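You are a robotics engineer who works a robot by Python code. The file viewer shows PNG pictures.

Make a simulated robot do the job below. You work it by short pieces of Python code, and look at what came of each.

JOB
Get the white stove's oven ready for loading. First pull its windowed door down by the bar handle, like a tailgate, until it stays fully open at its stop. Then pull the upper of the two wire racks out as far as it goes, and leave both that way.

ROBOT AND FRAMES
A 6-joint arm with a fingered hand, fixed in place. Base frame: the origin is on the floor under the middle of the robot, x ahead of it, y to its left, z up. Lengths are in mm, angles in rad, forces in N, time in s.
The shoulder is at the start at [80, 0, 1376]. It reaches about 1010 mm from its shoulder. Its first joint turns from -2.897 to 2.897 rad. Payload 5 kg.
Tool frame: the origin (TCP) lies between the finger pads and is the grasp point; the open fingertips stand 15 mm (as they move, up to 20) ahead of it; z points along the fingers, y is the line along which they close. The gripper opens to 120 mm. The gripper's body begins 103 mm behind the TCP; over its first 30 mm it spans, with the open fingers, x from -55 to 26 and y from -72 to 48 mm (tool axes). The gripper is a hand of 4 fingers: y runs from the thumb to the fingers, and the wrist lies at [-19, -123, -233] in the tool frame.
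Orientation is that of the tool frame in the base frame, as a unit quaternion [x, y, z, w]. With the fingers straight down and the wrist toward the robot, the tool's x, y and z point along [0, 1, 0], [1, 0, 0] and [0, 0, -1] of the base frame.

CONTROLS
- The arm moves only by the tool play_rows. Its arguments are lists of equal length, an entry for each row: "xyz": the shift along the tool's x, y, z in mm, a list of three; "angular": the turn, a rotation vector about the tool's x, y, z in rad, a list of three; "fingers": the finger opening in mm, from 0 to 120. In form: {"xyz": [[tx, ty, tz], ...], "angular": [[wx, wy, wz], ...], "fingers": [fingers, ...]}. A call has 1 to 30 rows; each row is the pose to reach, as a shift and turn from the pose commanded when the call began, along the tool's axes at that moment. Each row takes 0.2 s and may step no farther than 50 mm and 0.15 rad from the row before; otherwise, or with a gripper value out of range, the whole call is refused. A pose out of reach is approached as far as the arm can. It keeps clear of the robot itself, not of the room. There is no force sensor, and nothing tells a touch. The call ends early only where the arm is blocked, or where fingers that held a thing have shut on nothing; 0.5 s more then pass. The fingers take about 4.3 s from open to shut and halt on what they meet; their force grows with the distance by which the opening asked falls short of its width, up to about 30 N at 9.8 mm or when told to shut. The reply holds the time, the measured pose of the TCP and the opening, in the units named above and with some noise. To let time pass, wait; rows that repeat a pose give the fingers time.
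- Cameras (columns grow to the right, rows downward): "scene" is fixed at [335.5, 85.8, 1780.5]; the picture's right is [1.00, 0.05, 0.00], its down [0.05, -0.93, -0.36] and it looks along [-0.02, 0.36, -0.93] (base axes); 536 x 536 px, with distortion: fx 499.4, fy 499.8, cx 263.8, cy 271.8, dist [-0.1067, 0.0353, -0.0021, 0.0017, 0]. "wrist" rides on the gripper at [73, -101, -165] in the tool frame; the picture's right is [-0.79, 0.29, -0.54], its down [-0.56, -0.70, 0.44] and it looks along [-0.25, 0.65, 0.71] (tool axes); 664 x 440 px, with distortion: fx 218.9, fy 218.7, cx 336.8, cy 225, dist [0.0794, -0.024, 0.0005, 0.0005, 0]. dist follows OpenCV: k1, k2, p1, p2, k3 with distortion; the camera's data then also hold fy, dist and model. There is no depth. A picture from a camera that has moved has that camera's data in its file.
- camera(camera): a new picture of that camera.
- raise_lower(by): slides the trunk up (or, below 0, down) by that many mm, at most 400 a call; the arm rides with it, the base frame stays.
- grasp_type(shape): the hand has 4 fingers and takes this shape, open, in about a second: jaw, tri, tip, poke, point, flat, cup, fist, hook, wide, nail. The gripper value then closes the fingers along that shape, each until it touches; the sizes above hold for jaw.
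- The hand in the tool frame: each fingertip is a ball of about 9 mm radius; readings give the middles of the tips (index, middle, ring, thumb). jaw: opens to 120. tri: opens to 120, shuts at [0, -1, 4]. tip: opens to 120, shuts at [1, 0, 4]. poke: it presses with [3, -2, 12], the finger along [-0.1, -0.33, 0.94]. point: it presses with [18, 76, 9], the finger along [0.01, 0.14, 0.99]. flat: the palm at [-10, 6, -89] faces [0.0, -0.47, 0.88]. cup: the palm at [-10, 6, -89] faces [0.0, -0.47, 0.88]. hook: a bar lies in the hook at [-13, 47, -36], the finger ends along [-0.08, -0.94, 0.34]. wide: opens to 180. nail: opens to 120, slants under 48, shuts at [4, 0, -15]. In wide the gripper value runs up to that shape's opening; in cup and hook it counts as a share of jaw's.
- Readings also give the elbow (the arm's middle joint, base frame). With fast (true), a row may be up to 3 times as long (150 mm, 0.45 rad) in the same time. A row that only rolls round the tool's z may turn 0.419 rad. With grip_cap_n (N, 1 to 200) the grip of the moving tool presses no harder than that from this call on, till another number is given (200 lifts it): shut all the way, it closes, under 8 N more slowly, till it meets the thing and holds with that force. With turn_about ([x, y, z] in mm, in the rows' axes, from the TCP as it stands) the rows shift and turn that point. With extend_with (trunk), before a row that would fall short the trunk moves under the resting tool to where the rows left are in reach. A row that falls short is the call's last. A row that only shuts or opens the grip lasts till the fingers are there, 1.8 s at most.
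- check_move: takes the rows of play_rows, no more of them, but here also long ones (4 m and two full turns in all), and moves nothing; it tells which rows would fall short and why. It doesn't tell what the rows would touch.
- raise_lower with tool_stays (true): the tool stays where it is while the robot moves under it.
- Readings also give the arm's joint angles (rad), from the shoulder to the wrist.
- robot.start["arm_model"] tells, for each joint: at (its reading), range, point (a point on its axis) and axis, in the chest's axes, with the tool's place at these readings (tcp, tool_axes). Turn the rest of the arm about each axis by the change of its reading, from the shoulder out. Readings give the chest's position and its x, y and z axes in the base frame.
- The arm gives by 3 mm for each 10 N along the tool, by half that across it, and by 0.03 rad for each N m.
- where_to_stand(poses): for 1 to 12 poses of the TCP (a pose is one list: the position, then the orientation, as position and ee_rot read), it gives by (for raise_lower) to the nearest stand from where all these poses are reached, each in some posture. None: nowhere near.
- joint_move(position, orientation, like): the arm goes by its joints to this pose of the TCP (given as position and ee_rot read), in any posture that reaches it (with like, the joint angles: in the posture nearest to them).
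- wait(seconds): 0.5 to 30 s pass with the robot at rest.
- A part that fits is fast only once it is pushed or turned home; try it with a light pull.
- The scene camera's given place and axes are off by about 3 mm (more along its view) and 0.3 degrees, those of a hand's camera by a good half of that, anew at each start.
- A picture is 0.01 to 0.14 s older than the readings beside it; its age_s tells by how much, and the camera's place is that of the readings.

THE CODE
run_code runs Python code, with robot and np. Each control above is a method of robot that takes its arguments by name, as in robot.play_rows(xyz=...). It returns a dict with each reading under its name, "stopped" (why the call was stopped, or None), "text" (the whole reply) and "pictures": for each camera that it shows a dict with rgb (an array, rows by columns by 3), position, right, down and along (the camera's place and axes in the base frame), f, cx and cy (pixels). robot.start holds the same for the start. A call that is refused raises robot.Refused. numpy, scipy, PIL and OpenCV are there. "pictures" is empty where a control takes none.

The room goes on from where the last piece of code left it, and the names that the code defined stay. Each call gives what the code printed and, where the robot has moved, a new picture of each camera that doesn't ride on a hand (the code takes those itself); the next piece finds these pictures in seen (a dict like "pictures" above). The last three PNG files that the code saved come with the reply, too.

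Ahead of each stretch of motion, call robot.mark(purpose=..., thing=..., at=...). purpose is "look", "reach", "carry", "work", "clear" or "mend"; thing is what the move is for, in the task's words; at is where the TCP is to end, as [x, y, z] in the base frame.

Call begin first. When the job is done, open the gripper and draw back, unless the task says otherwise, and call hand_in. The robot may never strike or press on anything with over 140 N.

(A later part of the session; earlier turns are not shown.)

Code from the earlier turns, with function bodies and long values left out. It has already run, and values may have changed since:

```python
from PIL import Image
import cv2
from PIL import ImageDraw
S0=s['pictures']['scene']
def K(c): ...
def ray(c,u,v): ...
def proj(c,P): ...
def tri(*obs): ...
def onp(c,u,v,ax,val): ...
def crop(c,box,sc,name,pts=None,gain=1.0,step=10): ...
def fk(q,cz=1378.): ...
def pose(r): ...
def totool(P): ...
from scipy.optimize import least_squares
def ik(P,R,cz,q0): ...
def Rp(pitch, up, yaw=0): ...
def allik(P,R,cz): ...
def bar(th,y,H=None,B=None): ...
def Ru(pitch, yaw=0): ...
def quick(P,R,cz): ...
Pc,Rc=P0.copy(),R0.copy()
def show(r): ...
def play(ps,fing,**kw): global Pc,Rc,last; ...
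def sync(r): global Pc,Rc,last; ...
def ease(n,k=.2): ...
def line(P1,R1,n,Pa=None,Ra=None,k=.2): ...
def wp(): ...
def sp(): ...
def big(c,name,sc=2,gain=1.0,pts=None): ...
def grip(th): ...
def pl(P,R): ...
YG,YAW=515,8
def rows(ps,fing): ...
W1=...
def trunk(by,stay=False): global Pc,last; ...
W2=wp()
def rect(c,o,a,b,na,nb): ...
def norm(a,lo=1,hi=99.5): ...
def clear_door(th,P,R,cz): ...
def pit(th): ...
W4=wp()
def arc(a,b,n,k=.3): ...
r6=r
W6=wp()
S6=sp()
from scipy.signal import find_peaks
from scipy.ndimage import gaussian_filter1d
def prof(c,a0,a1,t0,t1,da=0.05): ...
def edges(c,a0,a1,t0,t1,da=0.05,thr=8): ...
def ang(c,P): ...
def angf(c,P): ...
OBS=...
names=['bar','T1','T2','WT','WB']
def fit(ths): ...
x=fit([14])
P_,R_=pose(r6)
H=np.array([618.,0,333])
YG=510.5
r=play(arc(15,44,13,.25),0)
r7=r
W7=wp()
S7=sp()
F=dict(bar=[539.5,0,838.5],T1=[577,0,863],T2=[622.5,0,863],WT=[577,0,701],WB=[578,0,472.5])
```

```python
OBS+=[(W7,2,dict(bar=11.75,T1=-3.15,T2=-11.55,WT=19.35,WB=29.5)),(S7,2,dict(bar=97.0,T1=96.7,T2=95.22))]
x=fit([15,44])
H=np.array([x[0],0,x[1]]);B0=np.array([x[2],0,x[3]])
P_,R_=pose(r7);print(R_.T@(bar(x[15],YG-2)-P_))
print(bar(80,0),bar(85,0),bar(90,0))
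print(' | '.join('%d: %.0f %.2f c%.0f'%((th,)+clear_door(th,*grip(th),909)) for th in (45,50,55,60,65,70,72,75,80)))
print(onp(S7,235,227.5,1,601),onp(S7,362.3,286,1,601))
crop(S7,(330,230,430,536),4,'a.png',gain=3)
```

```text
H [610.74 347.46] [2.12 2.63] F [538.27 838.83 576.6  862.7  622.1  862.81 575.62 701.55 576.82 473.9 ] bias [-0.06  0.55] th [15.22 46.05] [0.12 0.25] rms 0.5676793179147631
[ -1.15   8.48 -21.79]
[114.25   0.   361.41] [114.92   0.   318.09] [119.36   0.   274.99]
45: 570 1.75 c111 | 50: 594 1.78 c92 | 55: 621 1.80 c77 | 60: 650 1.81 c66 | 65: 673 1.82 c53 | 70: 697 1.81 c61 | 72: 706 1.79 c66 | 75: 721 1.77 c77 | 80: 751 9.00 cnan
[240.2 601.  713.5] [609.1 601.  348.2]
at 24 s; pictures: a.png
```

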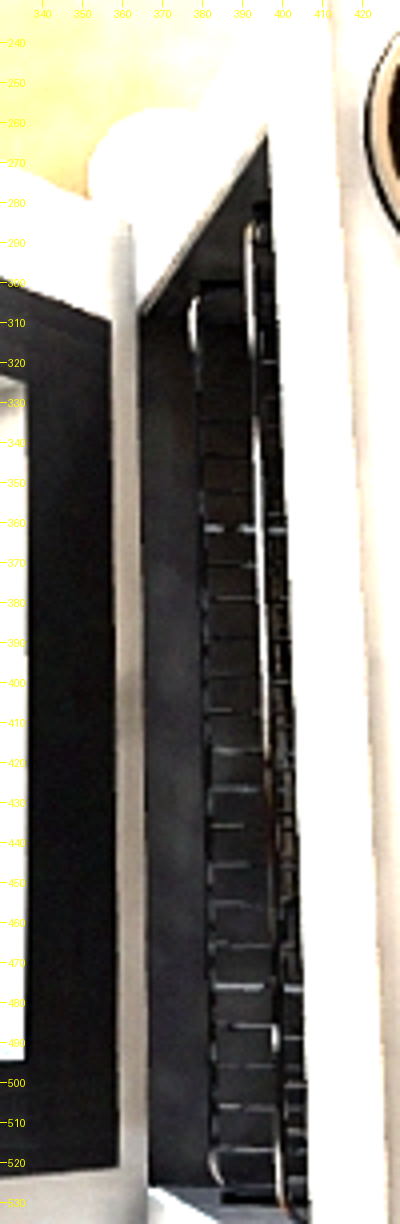

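```python
H=np.array([610.5,0,348.]);OFF=np.array([0,7.5,-21.5]);YG=509
_g=grip
def grip(th):
    R=Ru(pit(th),YAW); return bar(th,YG)-R@OFF+[1.5,0,0],R
print(grip(46)[0]-Pc)
r=play(arc(46,75,13,.25),0); r8=r
W8=wp();S8=sp();big(W8,'w.png',pts=proj(W8,[bar(75,y) for y in range(300,601,50)]))
F=dict(bar=[538.3,0,838.8],T1=[576.6,0,862.7],T2=[622.1,0,862.8],WT=[575.6,0,701.5],WB=[576.8,0,474])
print({k:ang(W8,bar(75,0,H,np.array(v,float))) for k,v in F.items()});print('   ',edges(W8,-25,40,-.22,-.02))
print({k:round(ang(S8,bar(75,0,H,np.array(v,float)))+.55,2) for k,v in F.items()});print('   ',edges(S8,95,102,.2,.3,.02,45))
```

```text
[-1.61 -1.01  2.43]
t 26.9 stop None P [139.8 511.2 421.6] err [ 4.2  -0.79  0.82] rot [ 0.29 -0.76  0.28] gap 5.7
  q [-1.96, 0.475, 0.0, 0.824, -1.285, -1.765, -1.293] elbow [-3.7, 207.5, 559.2] chest 909.1 tips [[10.1, 8.5, 2.6], [-13.9, 3.8, 1.3], [-35.5, 8.9, -3.3], [0.1, -4.1, 0.0]]
{'bar': 15.46, 'T1': 0.33, 'T2': -15.31, 'WT': 8.22, 'WB': 10.99}
    [(-15.7, 377), (-15.35, -20), (-0.05, -158), (0.4, 13), (8.0, 16), (10.55, 24), (10.95, -50), (11.4, 60), (11.9, -47), (12.3, 14), (17.35, -21), (18.8, -18), (19.3, 52), (31.85, -177), (32.35, 11), (33.9, 14)]
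{'bar': 99.55, 'T1': 100.39, 'T2': 100.21, 'WT': 93.69, 'WB': 84.79}
    [(96.4, -69), (96.62, 792), (96.82, -83), (100.34, -511), (100.66, 47), (100.92, -55), (101.8, 47)]
at 27 s; pictures: scene, w.png
```

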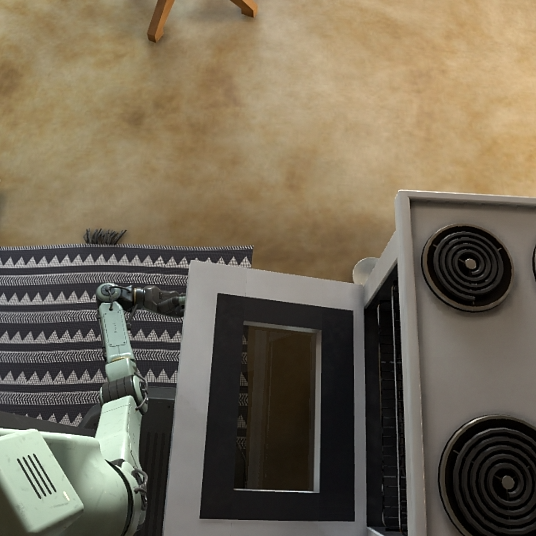

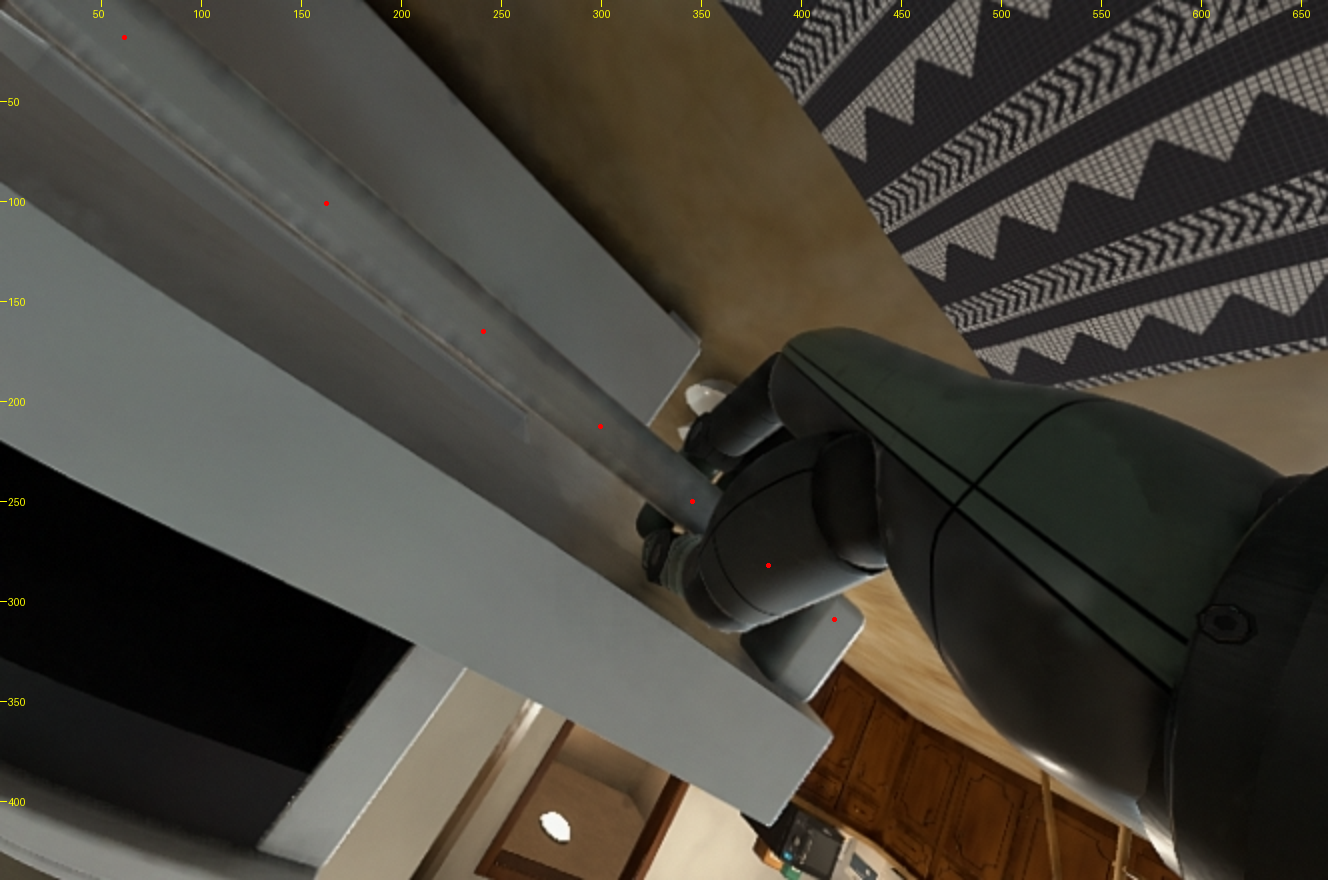

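```python
from scipy.optimize import brentq
def doorang(c,th0):
    out=[]
    for k,sg in (('T2',1),('T1',-1)):
        a=angf(c,bar(th0,0,H,np.array(F[k])))
        es=[e for e in edges(c,a-7,a+5,-.22,-.02,thr=25) if e[1]*sg>0]
        if not es: out.append(None);continue
        e=max(es,key=lambda e:abs(e[1]))
        out.append((round(brentq(lambda t:angf(c,bar(t,0,H,np.array(F[k])))-e[0],th0-15,th0+15),2),e))
    return out
print(doorang(W8,75))
r=trunk(-88); r9=r
W9=wp();big(W9,'w.png',pts=proj(W9,[bar(85,y) for y in range(300,601,50)]))
print(doorang(W9,85))
```

```text
[(74.85, (-15.71, 380)), (74.9, (-0.02, -157))]
t 28.5 stop None P [140.2 511.4 333. ] err [ 4.6  -0.59  0.22] rot [-0.01 -0.37  0.16] gap 3.6
  q [-1.962, 0.471, 0.0, 0.84, -1.279, -1.772, -1.309] elbow [-3.0, 203.2, 470.3] chest 818.2 tips [[9.0, 7.1, 2.5], [-14.0, 2.6, 0.9], [-35.0, 9.9, -2.5], [0.3, -4.5, 0.1]]
[(84.86, (-16.84, 362)), (85.78, (4.4, -118))]
at 28 s; pictures: scene, w.png
```

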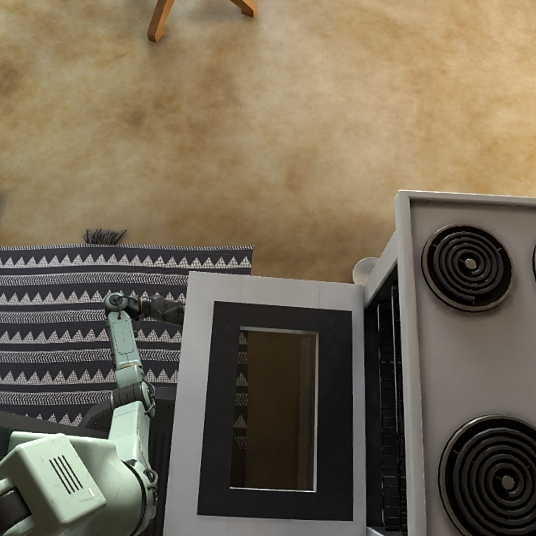

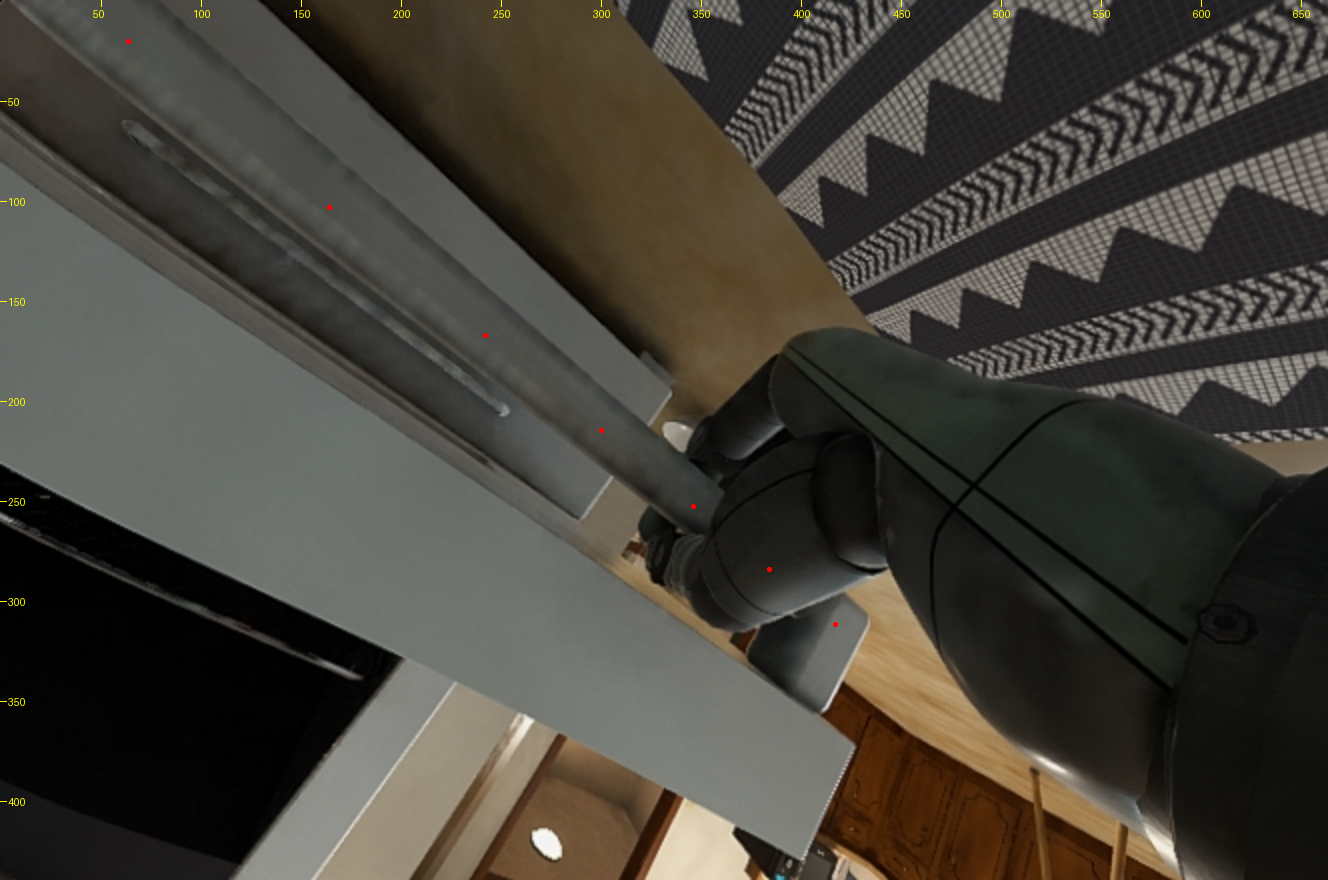

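```python
r=trunk(-47); r10=r
W10=wp();big(W10,'w.png',pts=proj(W10,[bar(90,y) for y in range(300,601,50)]),gain=1.4)
print(doorang(W10,90));print({k:ang(W10,bar(90,0,H,np.array(v,float))) for k,v in F.items()});print('   ',edges(W10,-25,40,-.22,-.02))
```

```text
t 29.7 stop None P [140.2 512.4 299.3] err [ 4.6   0.41 13.52] rot [0.32 1.54 0.19] gap 4.8
  q [-1.958, 0.447, 0.0, 0.939, -1.264, -1.775, -1.372] elbow [0.1, 196.0, 416.9] chest 773.1 tips [[5.1, 3.0, 2.4], [-14.1, 1.3, 0.0], [-34.9, 7.0, -1.9], [1.5, -10.3, 1.7]]
[(88.05, (-17.91, 120)), (88.3, (1.77, -130))]
{'bar': 20.04, 'T1': 8.22, 'T2': -11.01, 'WT': 3.95, 'WB': 2.1}
    [(-22.3, 242), (-21.8, -136), (-18.05, 404), (-17.7, -22), (0.75, -81), (1.1, 21), (1.75, -131), (2.2, 25), (6.3, -9), (6.7, 113), (7.8, -45), (8.8, 15), (10.8, -36), (11.45, -32), (12.4, 19), (14.15, -11), (17.8, -15), (19.15, 74), (23.5, -214), (24.0, 28), (26.45, 14)]
at 30 s; pictures: scene, w.png
```

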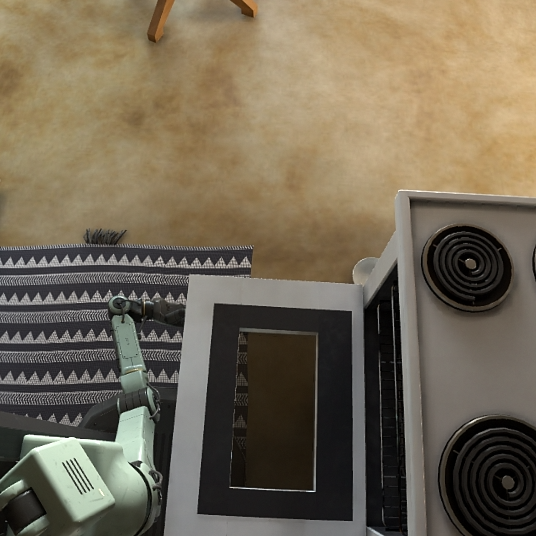

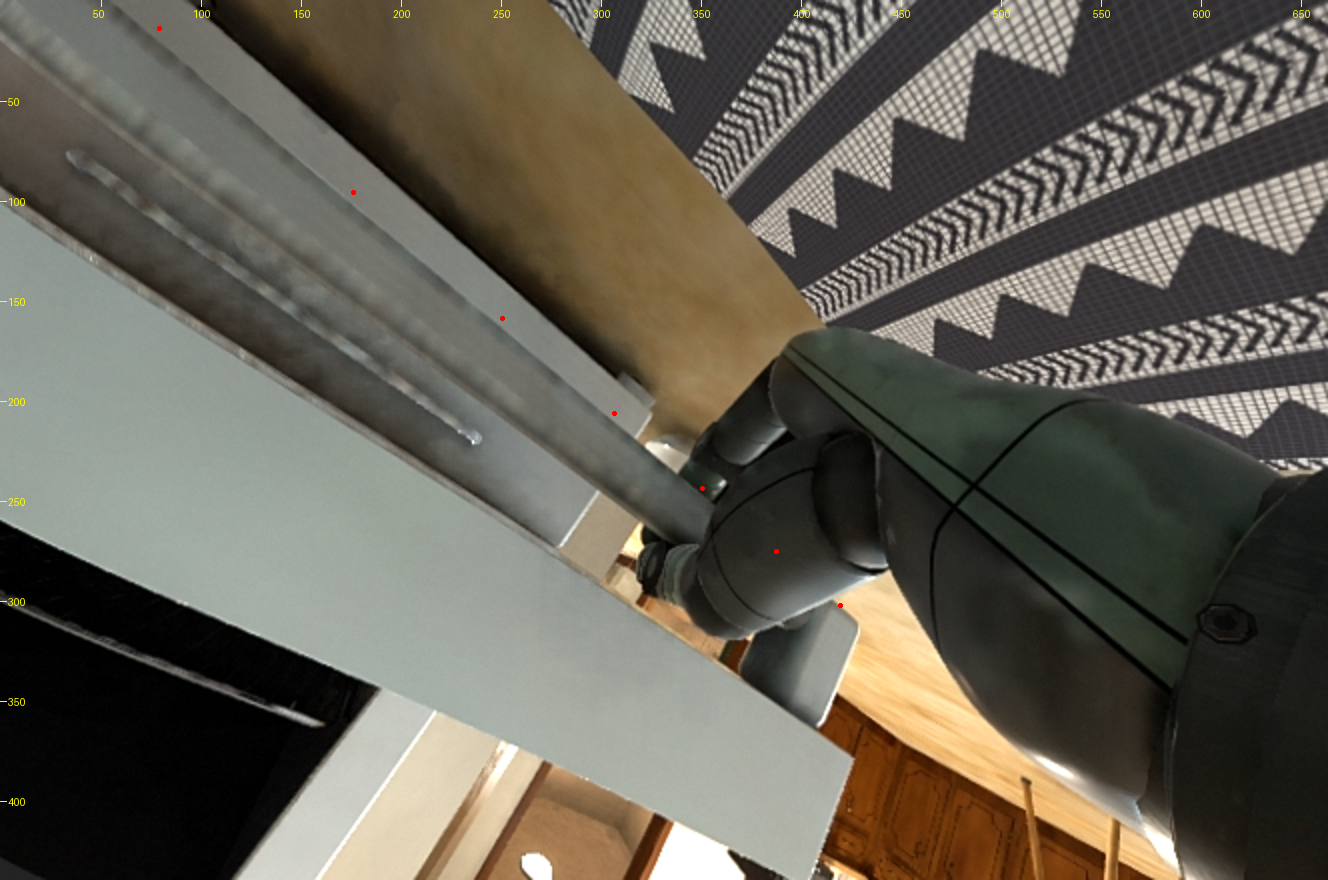

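```python
from scipy.interpolate import PchipInterpolator
print(bar(88,0),bar(88,0,H,np.array(F['T1'])),bar(88,0,H,np.array(F['T2'])))
R_=Ru(-24,YAW)
p1=line([138,512,297],R_,3,k=.4)+[(np.array([137.5,512,297.]),R_),(np.array([136.5,512,296.5]),R_),(np.array([135,512,296.]),R_)]
f1=[6,12,18,24,30,30]
wpts=np.array([[135,512,296],[124,512,294],[104,510,287],[80,505,284],[45,495,290]],float)
sL=np.r_[0,np.cumsum(np.linalg.norm(np.diff(wpts,axis=0),axis=1))];cs=PchipInterpolator(sL/sL[-1],wpts)
p2=[(cs(t),Ru(-24,YAW+8*max(0,(t-.35)/.65))) for t in ease(9,.35)]
q=np.array(r['joint angles'])
for P,R in p2: q,e=ik(P,R,773,q);print(P,q,round(e,1),round(quick(P,R,773)[0]))
t=robot.check_move(**rows(p1+p2,f1+[30]*9))['text'];print(t)
if 'every row' in t:
    robot.mark(purpose='clear',thing='oven door bar handle',at=[45,495,290])
    r=play(p1+p2,f1+[30]*9)
    W11=wp();big(W11,'w.png',pts=proj(W11,[bar(88,y) for y in range(300,601,50)]),gain=1.4)
    print(doorang(W11,88))
```

```text
[117.45   0.   292.94] [ 94.93   0.   332.08] [ 96.42   0.   377.56]
[132.46 512.   295.64] [-1.97  0.47  0.    0.89 -1.28 -1.79 -1.35] 0.0 708
[124.95 512.   294.22] [-1.98  0.48  0.    0.86 -1.27 -1.8  -1.33] 0.0 711
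[112.94 511.21 289.94] [-2.    0.5   0.    0.81 -1.26 -1.81 -1.3 ] 0.0 717
[ 97.7  508.98 285.85] [-2.03  0.52  0.    0.78 -1.25 -1.82 -1.28] 0.0 721
[ 82.03 505.49 284.03] [-2.07  0.5   0.    0.79 -1.24 -1.82 -1.29] 0.0 719
[ 66.65 501.58 284.83] [-2.1   0.49  0.    0.83 -1.24 -1.83 -1.32] 0.0 715
[ 54.57 498.07 287.1 ] [-2.13  0.47  0.    0.86 -1.25 -1.84 -1.35] 0.0 711
[ 47.39 495.79 289.18] [-2.14  0.46  0.    0.89 -1.25 -1.85 -1.37] 0.0 708
[ 45. 495. 290.] [-2.15  0.46  0.    0.89 -1.25 -1.85 -1.38] 0.0 707
would fall short: row 13, 14, 15 (row 13: the arm would meet the robot's body; short by 5.0 mm and 0.017 rad; no clear posture reaches the last pose from here; it does with the tool turned by [-0.122, 0.506, -0.052] rad about the base axes; with extend_with the robot looks for a place from which the rows are in reach)
fingertips at the last pose, as now bent (base frame): [[48.0, 490.0, 289.0], [40.0, 508.0, 288.0], [36.0, 528.0, 279.0], [41.0, 494.0, 300.0]]
at 30 s; pictures: scene
```

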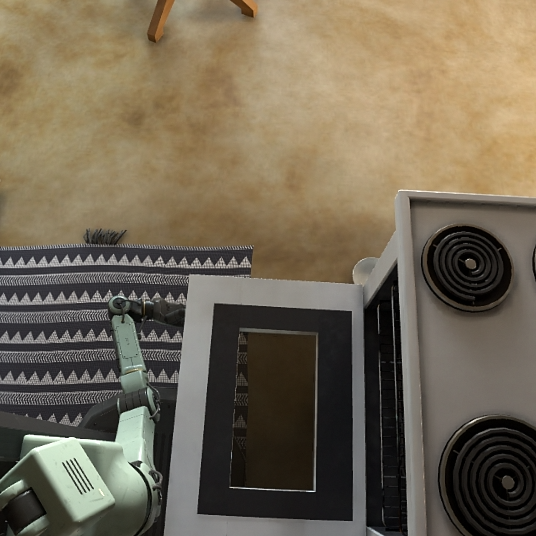

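```python
wpts=np.array([[135,512,296],[124,512,294],[104,513,287],[80,516,285],[52,522,292]],float)
sL=np.r_[0,np.cumsum(np.linalg.norm(np.diff(wpts,axis=0),axis=1))];cs=PchipInterpolator(sL/sL[-1],wpts)
p2=[(cs(t),Ru(-24+4*max(0,(t-.45)/.55),YAW+2*max(0,(t-.35)/.65))) for t in ease(9,.35)]
print([round(quick(P,R,773)[0]) for P,R in p2])
t=robot.check_move(**rows(p1+p2,f1+[30]*9))['text'];print(t)
if 'every row' in t:
    robot.mark(purpose='clear',thing='oven door bar handle',at=[52,522,292])
    r=play(p1+p2,f1+[30]*9)
    W11=wp();big(W11,'w.png',pts=proj(W11,[bar(88,y) for y in range(300,601,50)]),gain=1.4)
    print(doorang(W11,88))
```

```text
[708, 711, 717, 724, 727, 728, 728, 727, 727]
every row is in reach
fingertips at the last pose, as now bent (base frame): [[54.0, 517.0, 290.0], [49.0, 535.0, 290.0], [45.0, 556.0, 283.0], [49.0, 521.0, 302.0]]
t 33.4 stop None P [ 50.  520.9 291.2] err [-2.  -1.1 -0.8] rot [ 0.03 -0.   -0.09] gap 32.0
  q [-2.098, 0.599, 0.0, 0.698, -1.162, -1.836, -1.246] elbow [-50.6, 222.9, 451.9] chest 772.0 tips [[9.0, 23.3, 3.5], [-12.9, 23.9, 4.1], [-35.3, 23.8, -0.5], [0.4, -24.2, 3.1]]
[(87.93, (-10.5, 359)), (88.22, (1.81, -135))]
at 33 s; pictures: scene, w.png
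```

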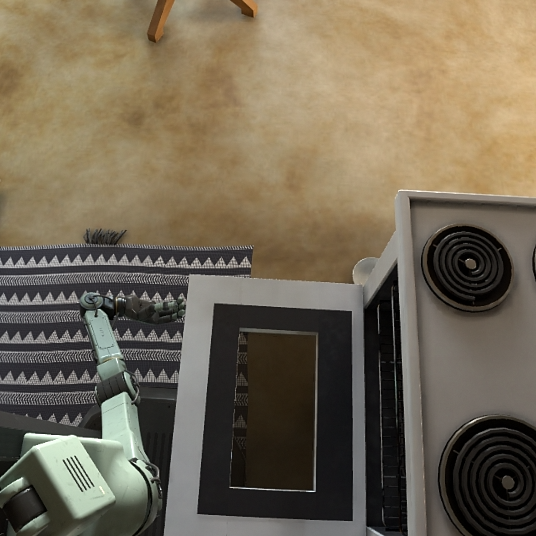

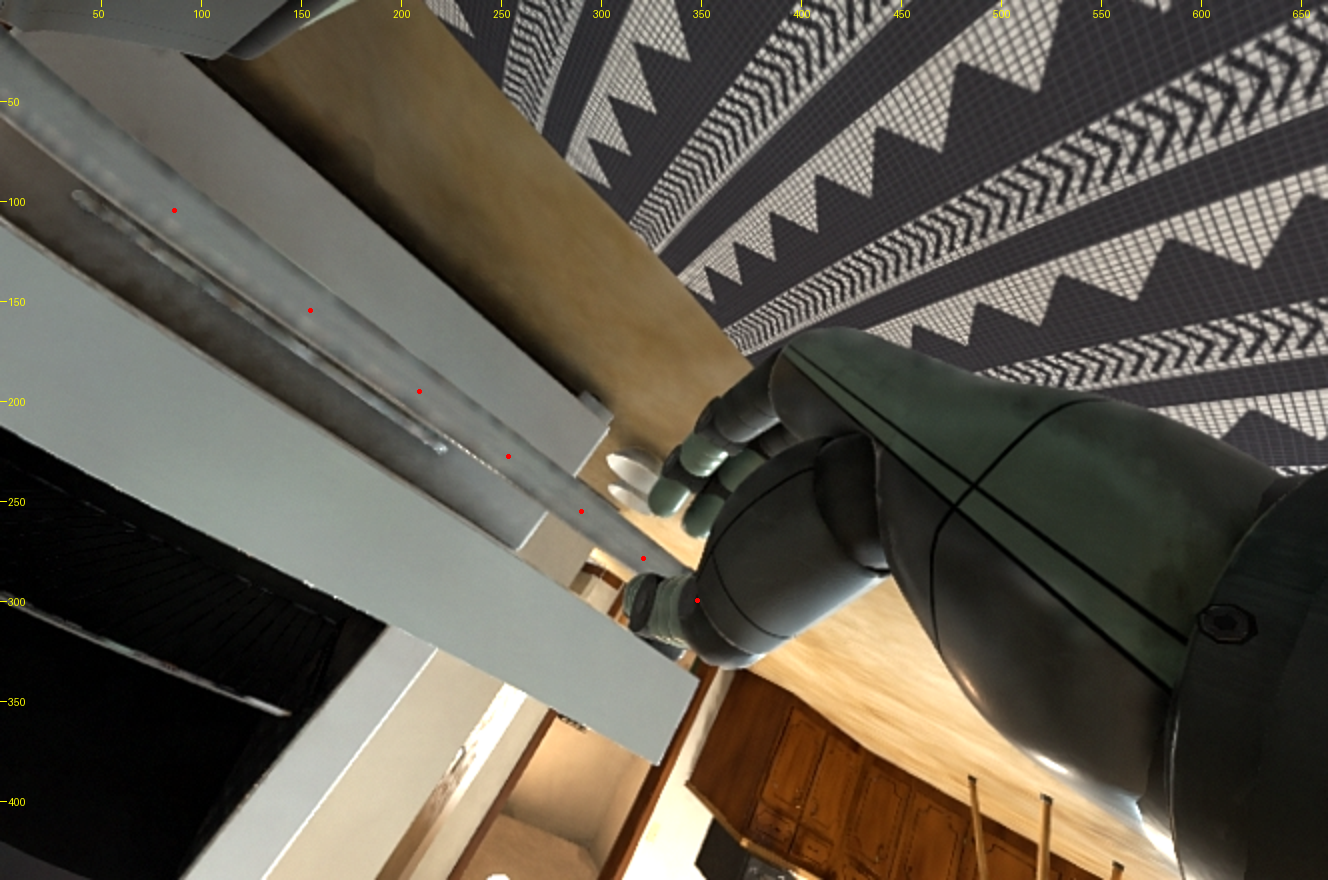

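```python
S11=seen['scene']
for suv in [(174,399),(209,424),(228,463)]:
    for wuv in [(105,29),(50,20),(10,15)]: print(suv,wuv,tri((S0,suv[0]+4,suv[1]),(W11,*wuv)))
print(edges(W11,-35,-10,-.25,-.0,thr=10)); print(edges(W10,-35,-17,-.25,-.0,thr=10)); print(edges(W9,-35,-15,-.25,-.0,thr=10))
print(edges(S11,74,80,.2,.3,.02,25))
def isect(obs):
    A=[];b=[]
    for c,a in obs:
        n=np.array([np.sin(np.radians(a)),np.cos(np.radians(a))]);A.append(n);b.append(n@c['position'][[0,2]])
    x=np.linalg.lstsq(np.array(A),np.array(b),rcond=None)[0];return x,np.array(A)@x-b
crop(W11,(0,0,220,110),6,'a.png',gain=1.6)
crop(W11,(0,200,260,440),4,'b.png',gain=4)
```

```text
(174, 399) (105, 29) (array([ 79. , 263.8, 247.7]), [22.3, 22.3])
(174, 399) (50, 20) (array([ 79.6, 254.7, 270. ]), [14.8, 14.8])
(174, 399) (10, 15) (array([ 79.2, 248.1, 285.5]), [9.0, 9.0])
(209, 424) (105, 29) (array([185.6, 197.7, 204. ]), [20.3, 20.3])
(209, 424) (50, 20) (array([183.5, 186.1, 238. ]), [9.3, 9.3])
(209, 424) (10, 15) (array([181. , 177.8, 261.4]), [0.9, 0.9])
(228, 463) (105, 29) (array([264.9, 111.7, 166.7]), [49.9, 49.9])
(228, 463) (50, 20) (array([261.2,  98.2, 210.2]), [34.9, 34.9])
(228, 463) (10, 15) (array([257.3,  88.6, 240.2]), [23.4, 23.4])
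[(-31.35, -17), (-19.8, 218), (-19.3, -134), (-12.4, 14), (-12.15, -11), (-10.5, 364), (-10.15, -20)]
[(-34.75, -13), (-22.3, 241), (-21.8, -132), (-18.05, 405), (-17.7, -22)]
[(-32.85, -34), (-20.05, 218), (-19.5, -127), (-16.85, 367), (-16.5, -20)]
[(74.16, 62), (74.78, 85), (74.98, -888), (75.2, 32), (75.66, 739), (75.84, -740), (76.06, 34), (77.36, 414), (77.52, -404), (78.88, -36), (79.16, 516)]
at 33 s; pictures: a.png, b.png
```

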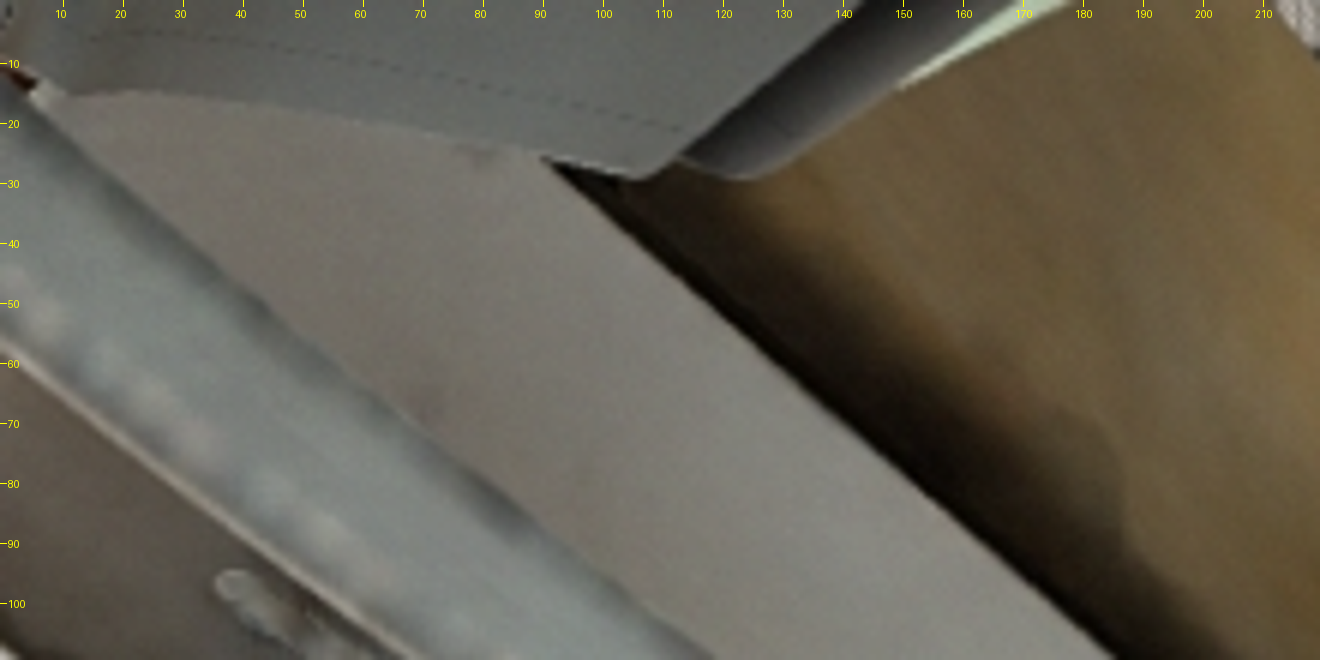

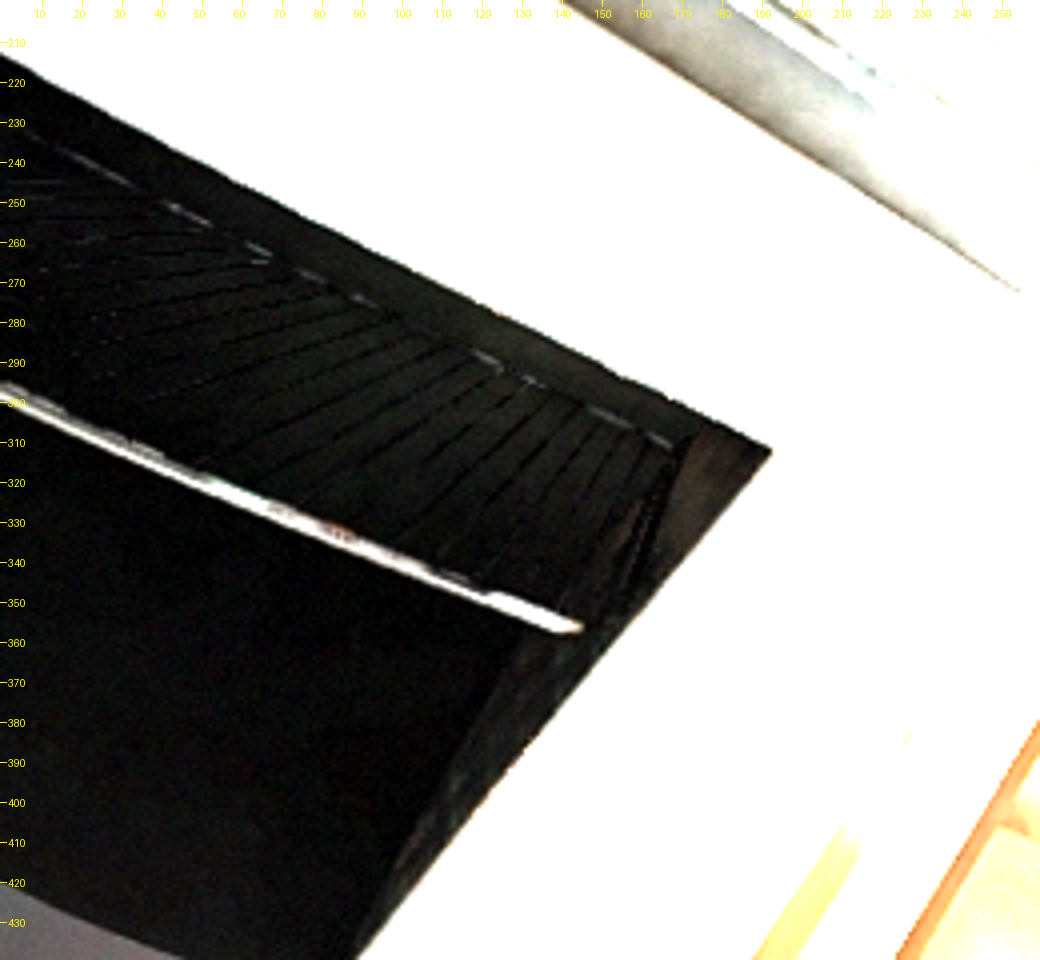

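```python
print(isect([(W11,-19.55),(W10,-22.05),(W9,-19.78),(S11,75.75-.55)]))
RB=np.array([640.,233,620])
for cz in (1100,1170,1250):
    for pt in (0,10,20):
        row=[]
        for x in (650,450,300,200):
            R=Ru(pt,0);q,e=ik(np.array([x,233,620.]),R,cz,[-1.2,0.2,0,1.7,-1.2,-1.5,-2]);row.append(f'{q[[0,1,3,4,5,6]]} e{e:.0f} Ez{fk(q,cz)[2][3][2]:.0f}')
        print(cz,pt,' '.join(row))
robot.mark(purpose='reach',thing='upper wire rack',at=[650,233,620])
r=trunk(400); r12=r
W12=wp();big(W12,'w.png',gain=1.6)
print(edges(W12,-10,30,-.5,-.1,thr=10))
```

```text
(array([644.69, 610.27]), array([-0.21,  0.04,  0.17,  0.  ]))
1100 0 [-0.64  0.11  1.72 -0.57 -1.08 -2.42] e0 Ez696 [-1.07 -0.22  2.06 -0.8  -1.36 -2.09] e0 Ez690 [-1.62 -0.31  2.13 -0.95 -1.76 -1.74] e0 Ez696 [-1.97 -0.27  2.08 -0.97 -2.01 -1.53] e13 Ez693
1100 10 [-0.61  0.17  1.75 -0.42 -1.29 -2.55] e0 Ez702 [-1.   -0.17  2.13 -0.61 -1.51 -2.25] e0 Ez688 [-1.52 -0.29  2.23 -0.78 -1.81 -1.86] e0 Ez695 [-1.89 -0.28  2.2  -0.81 -2.01 -1.6 ] e14 Ez694
1100 20 [-0.57  0.26  1.73 -0.3  -1.49 -2.62] e0 Ez712 [-0.92 -0.09  2.16 -0.45 -1.68 -2.36] e0 Ez687 [-1.4  -0.25  2.3  -0.6  -1.88 -1.98] e0 Ez692 [-1.77 -0.28  2.3  -0.65 -2.01 -1.66] e18 Ez694
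1170 0 [-0.64  0.1   1.52 -0.65 -0.92 -2.29] e0 Ez765 [-1.07 -0.23  1.86 -0.84 -1.22 -1.94] e0 Ez761 [-1.62 -0.31  1.93 -0.93 -1.64 -1.57] e0 Ez767 [-1.99 -0.25  1.88 -0.9  -1.94 -1.35] e0 Ez762
1170 10 [-0.61  0.15  1.57 -0.45 -1.11 -2.46] e0 Ez769 [-1.   -0.2   1.95 -0.63 -1.34 -2.12] e0 Ez759 [-1.52 -0.31  2.04 -0.75 -1.65 -1.71] e0 Ez767 [-1.91 -0.28  2.01 -0.75 -1.92 -1.44] e0 Ez764
1170 20 [-0.57  0.22  1.57 -0.31 -1.31 -2.56] e0 Ez777 [-0.92 -0.14  2.   -0.45 -1.49 -2.27] e0 Ez758 [-1.4  -0.3   2.13 -0.57 -1.7  -1.85] e0 Ez765 [-1.79 -0.29  2.12 -0.6  -1.91 -1.53] e0 Ez765
1250 0 [-0.64  0.14  1.23 -0.8  -0.73 -2.06] e0 Ez849 [-1.07 -0.19  1.59 -0.93 -1.07 -1.74] e0 Ez839 [-1.62 -0.28  1.66 -0.93 -1.5  -1.39] e0 Ez844 [-1.99 -0.22  1.62 -0.84 -1.79 -1.17] e0 Ez840
1250 10 [-0.61  0.17  1.31 -0.52 -0.9  -2.32] e0 Ez851 [-1.   -0.19  1.7  -0.68 -1.15 -1.97] e0 Ez839 [-1.52 -0.3   1.79 -0.75 -1.48 -1.55] e0 Ez846 [-1.91 -0.26  1.77 -0.71 -1.75 -1.28] e0 Ez843
1250 20 [-0.57  0.22  1.34 -0.34 -1.08 -2.48] e0 Ez858 [-0.92 -0.15  1.77 -0.47 -1.28 -2.16] e0 Ez838 [-1.4  -0.3   1.9  -0.57 -1.5  -1.73] e0 Ez846 [-1.79 -0.3   1.89 -0.57 -1.71 -1.4 ] e0 Ez845
t 38.5 stop None P [ 51.3 520.9 691.5] err [-0.7 -1.1 -0.5] rot [-0.04  0.06 -0.05] gap 32.0
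  q [-2.096, 0.6, 0.0, 0.695, -1.162, -1.834, -1.244] elbow [-49.1, 227.5, 852.2] chest 1171.3 tips [[9.0, 23.3, 3.5], [-12.9, 23.9, 4.1], [-35.3, 23.8, -0.5], [0.4, -24.2, 3.1]]
[(-4.35, -36), (-2.6, -14), (9.05, 169), (9.45, -165), (20.05, 55), (20.5, -47), (23.5, 17), (23.9, -16), (26.8, 254), (27.8, -250), (28.25, 13)]
at 38 s; pictures: scene, w.png
```

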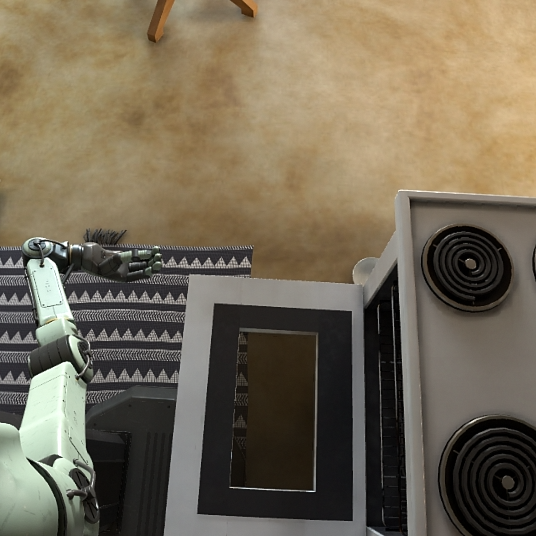

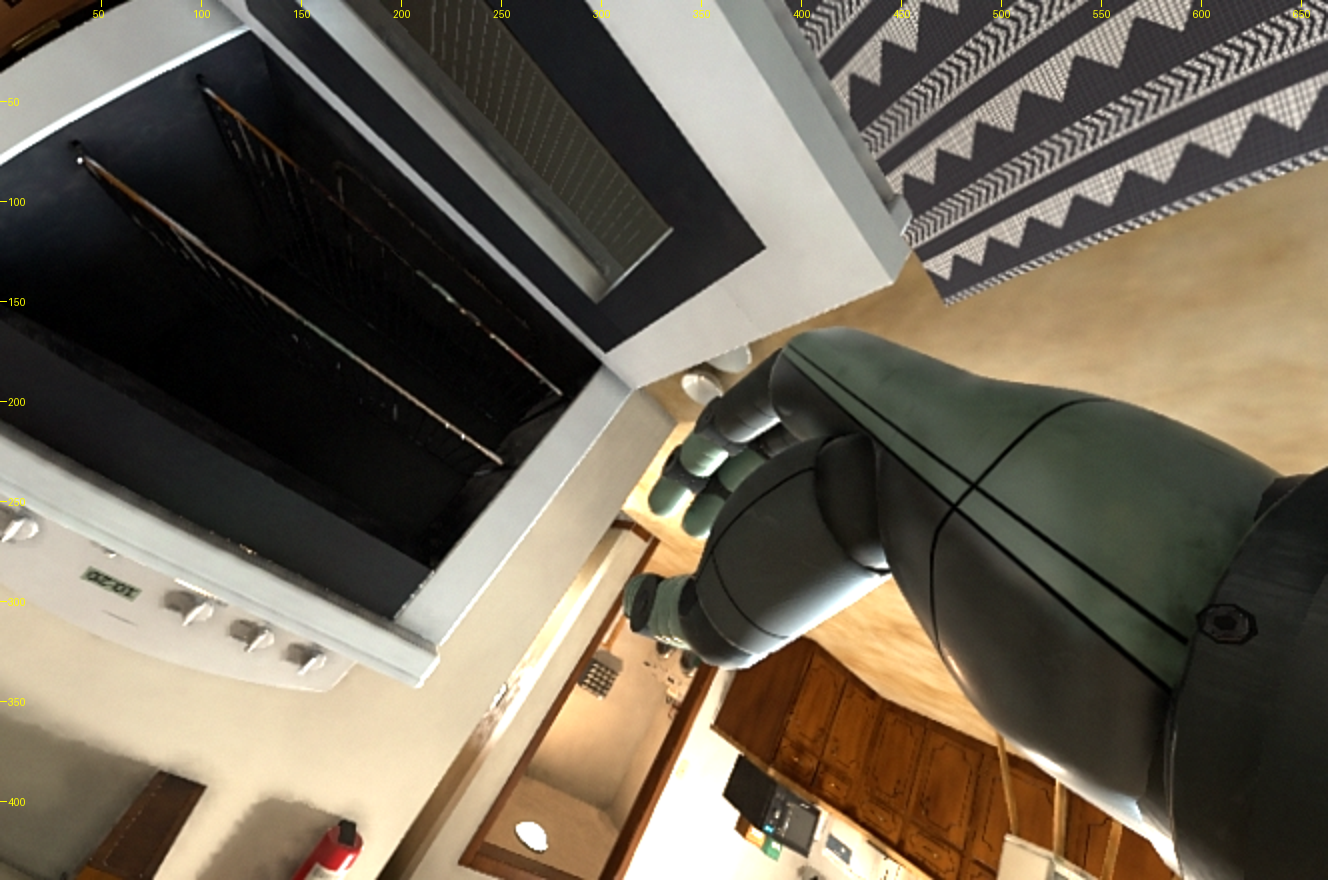

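```python
print(isect([(W11,-19.55),(W10,-22.05),(W12,9.25),(S11,75.2)]),isect([(W12,20.28),(S11,77.44-.55)]))
print(onp(W12,250,231,0,645),onp(W12,42,80,0,645),onp(S11,393,286,2,610),onp(S11,402,530,2,610))
Rr=Ru(0,0)
path=line([570,236,613],Rr,20,k=.25)
t=robot.check_move(**rows(path+[(np.array([x,236,611.]),Rr) for x in (655,600,500,400,350,300,250,200)],40))['text'];print(t)
t=robot.check_move(**rows(path,40))['text'];print(t)
if 'every row' in t:
    r=play(path,np.linspace(32,42,20)); r13=r
    W13=wp();big(W13,'w.png',gain=1.5,pts=proj(W13,[[644.5,y,610] for y in range(0,501,50)]))
```

```text
(array([644.82, 610.61]), array([ 0.07,  0.31, -0.42,  0.22])) (array([644.85, 452.21]), array([0., 0.]))
[645.  509.9 611.3] [645.  -43.9 613. ] [636.3 510.7 610. ] [640.8 -49.  610. ]
every row is in reach
fingertips at the last pose, as now bent (base frame): [[202.0, 227.0, 587.0], [202.0, 249.0, 587.0], [198.0, 270.0, 587.0], [201.0, 235.0, 636.0]]
every row is in reach
fingertips at the last pose, as now bent (base frame): [[572.0, 227.0, 589.0], [572.0, 249.0, 589.0], [568.0, 270.0, 589.0], [571.0, 235.0, 638.0]]
t 42.8 stop None P [567.9 234.  613. ] err [-2.1 -2.   0. ] rot [-0.29  0.06  0.06] gap 43.3
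  q [-0.784, -0.049, 0.0, 1.653, -0.737, -0.995, -2.147] elbow [95.4, 14.3, 760.8] chest 1170.9 tips [[8.4, 30.2, 4.8], [-14.3, 30.3, 5.0], [-35.7, 30.9, -0.2], [-0.5, -31.1, 3.6]]
at 43 s; pictures: scene, w.png
```

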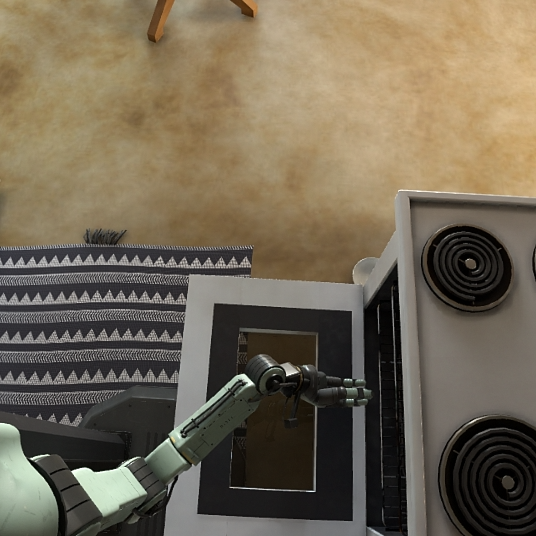

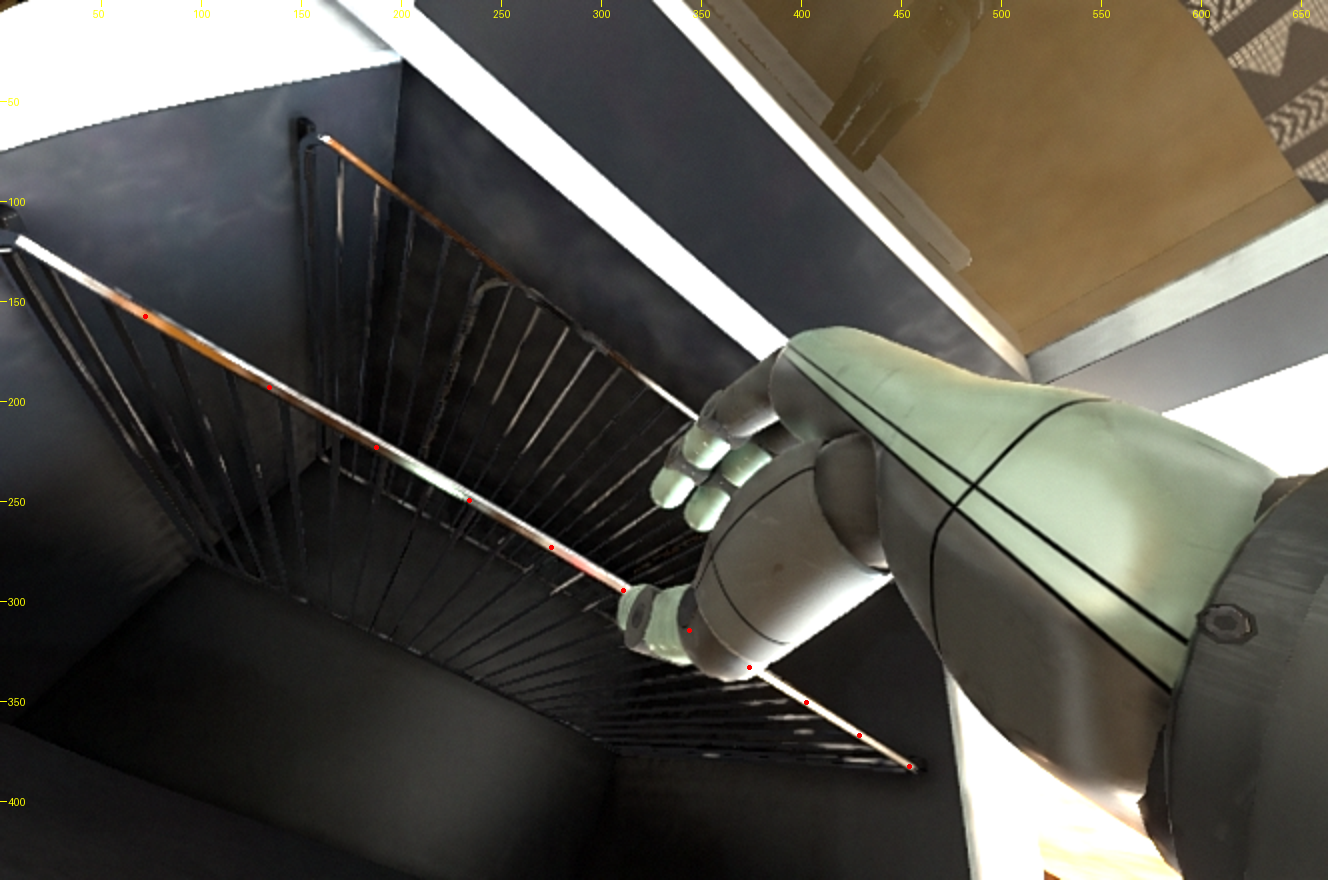

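```python
def avgpic(cam,n=6):
    cs=[robot.camera(camera=cam)['pictures'][cam] for _ in range(n)]
    c=dict(cs[0]);c['rgb']=np.mean([k['rgb'].astype('f') for k in cs],0)
    for k in ('position','right','down','along'): c[k]=np.mean([z[k] for z in cs],0)
    return c
A13=avgpic('wrist')
print(A13['position'],edges(A13,15,30,-.4,.3,thr=30))
def top(c,z,name,x0=620,x1=1120,y0=-80,y1=550,sc=2,g=.45):
    a=rect(c,[x1,y1,z],[0,-1/sc,0],[-1/sc,0,0],int((y1-y0)*sc),int((x1-x0)*sc))
    im=Image.fromarray((np.clip(a/(90 if g<.6 else 255),0,1)**g*255).astype(np.uint8));d=ImageDraw.Draw(im)
    for y in range(-50,y1,25): d.line([(y1-y)*sc,im.height-10,(y1-y)*sc,im.height],fill='red');d.text(((y1-y)*sc-8,im.height-22),str(y),fill='yellow')
    for x in range((x0//50+1)*50,x1,50): d.line([0,(x1-x)*sc,10,(x1-x)*sc],fill='red');d.text((12,(x1-x)*sc-5),str(x),fill='yellow')
    im.save(name);return a
a=top(A13,610.5,'a.png')
```

```text
[404.1 161.8 715.1] [(19.85, 40), (20.25, -38), (23.3, 201), (24.05, 164), (24.6, -344)]
at 43 s; pictures: a.png
```

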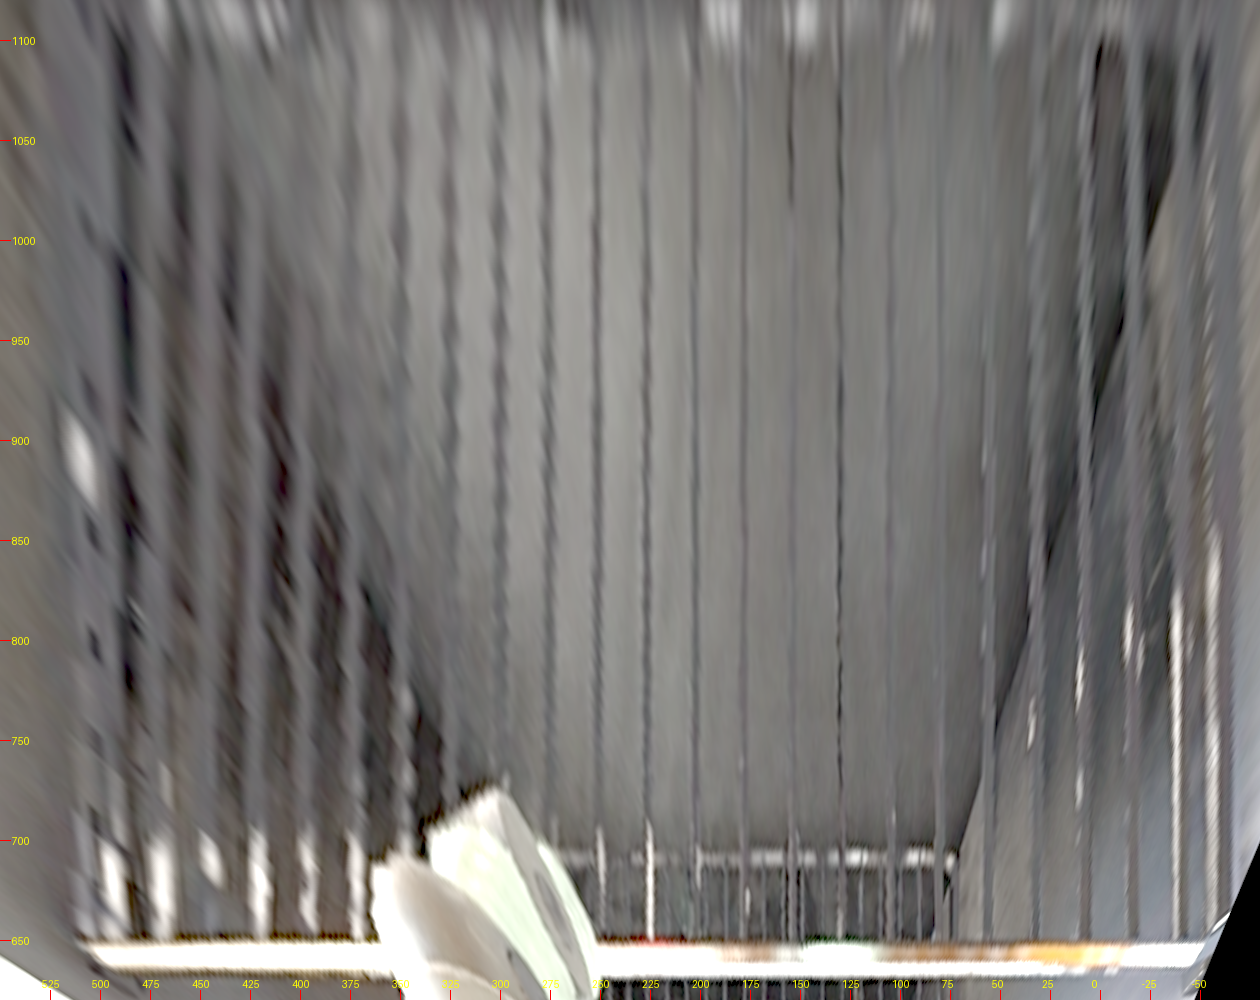

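```python
Pk=np.array([656.5,226,611.5])
robot.mark(purpose='reach',thing='upper wire rack',at=Pk.tolist())
r=play(line(Pk,Rr,8,k=.35)+[(Pk,Rr)],[42,42,40,38,36,33,30,26,0]); r14=r
W14=wp();big(W14,'w.png',gain=1.3,pts=proj(W14,[[644.5,y,608.5] for y in range(0,501,50)]))
crop(W14,(260,190,420,340),6,'a.png',gain=1.3)
```

```text
t 46.3 stop None P [655.6 223.7 610.8] err [-0.9 -2.3 -0.7] rot [-0.23  0.    0.  ] gap 0.0
  q [-0.62, 0.101, 0.0, 1.478, -0.653, -0.869, -2.283] elbow [145.7, 44.3, 763.4] chest 1170.9 tips [[7.4, 8.9, 4.5], [-14.4, 5.8, 5.2], [-36.4, 12.8, -0.2], [1.7, -6.5, 3.1]]
at 46 s; pictures: scene, w.png, a.png
```

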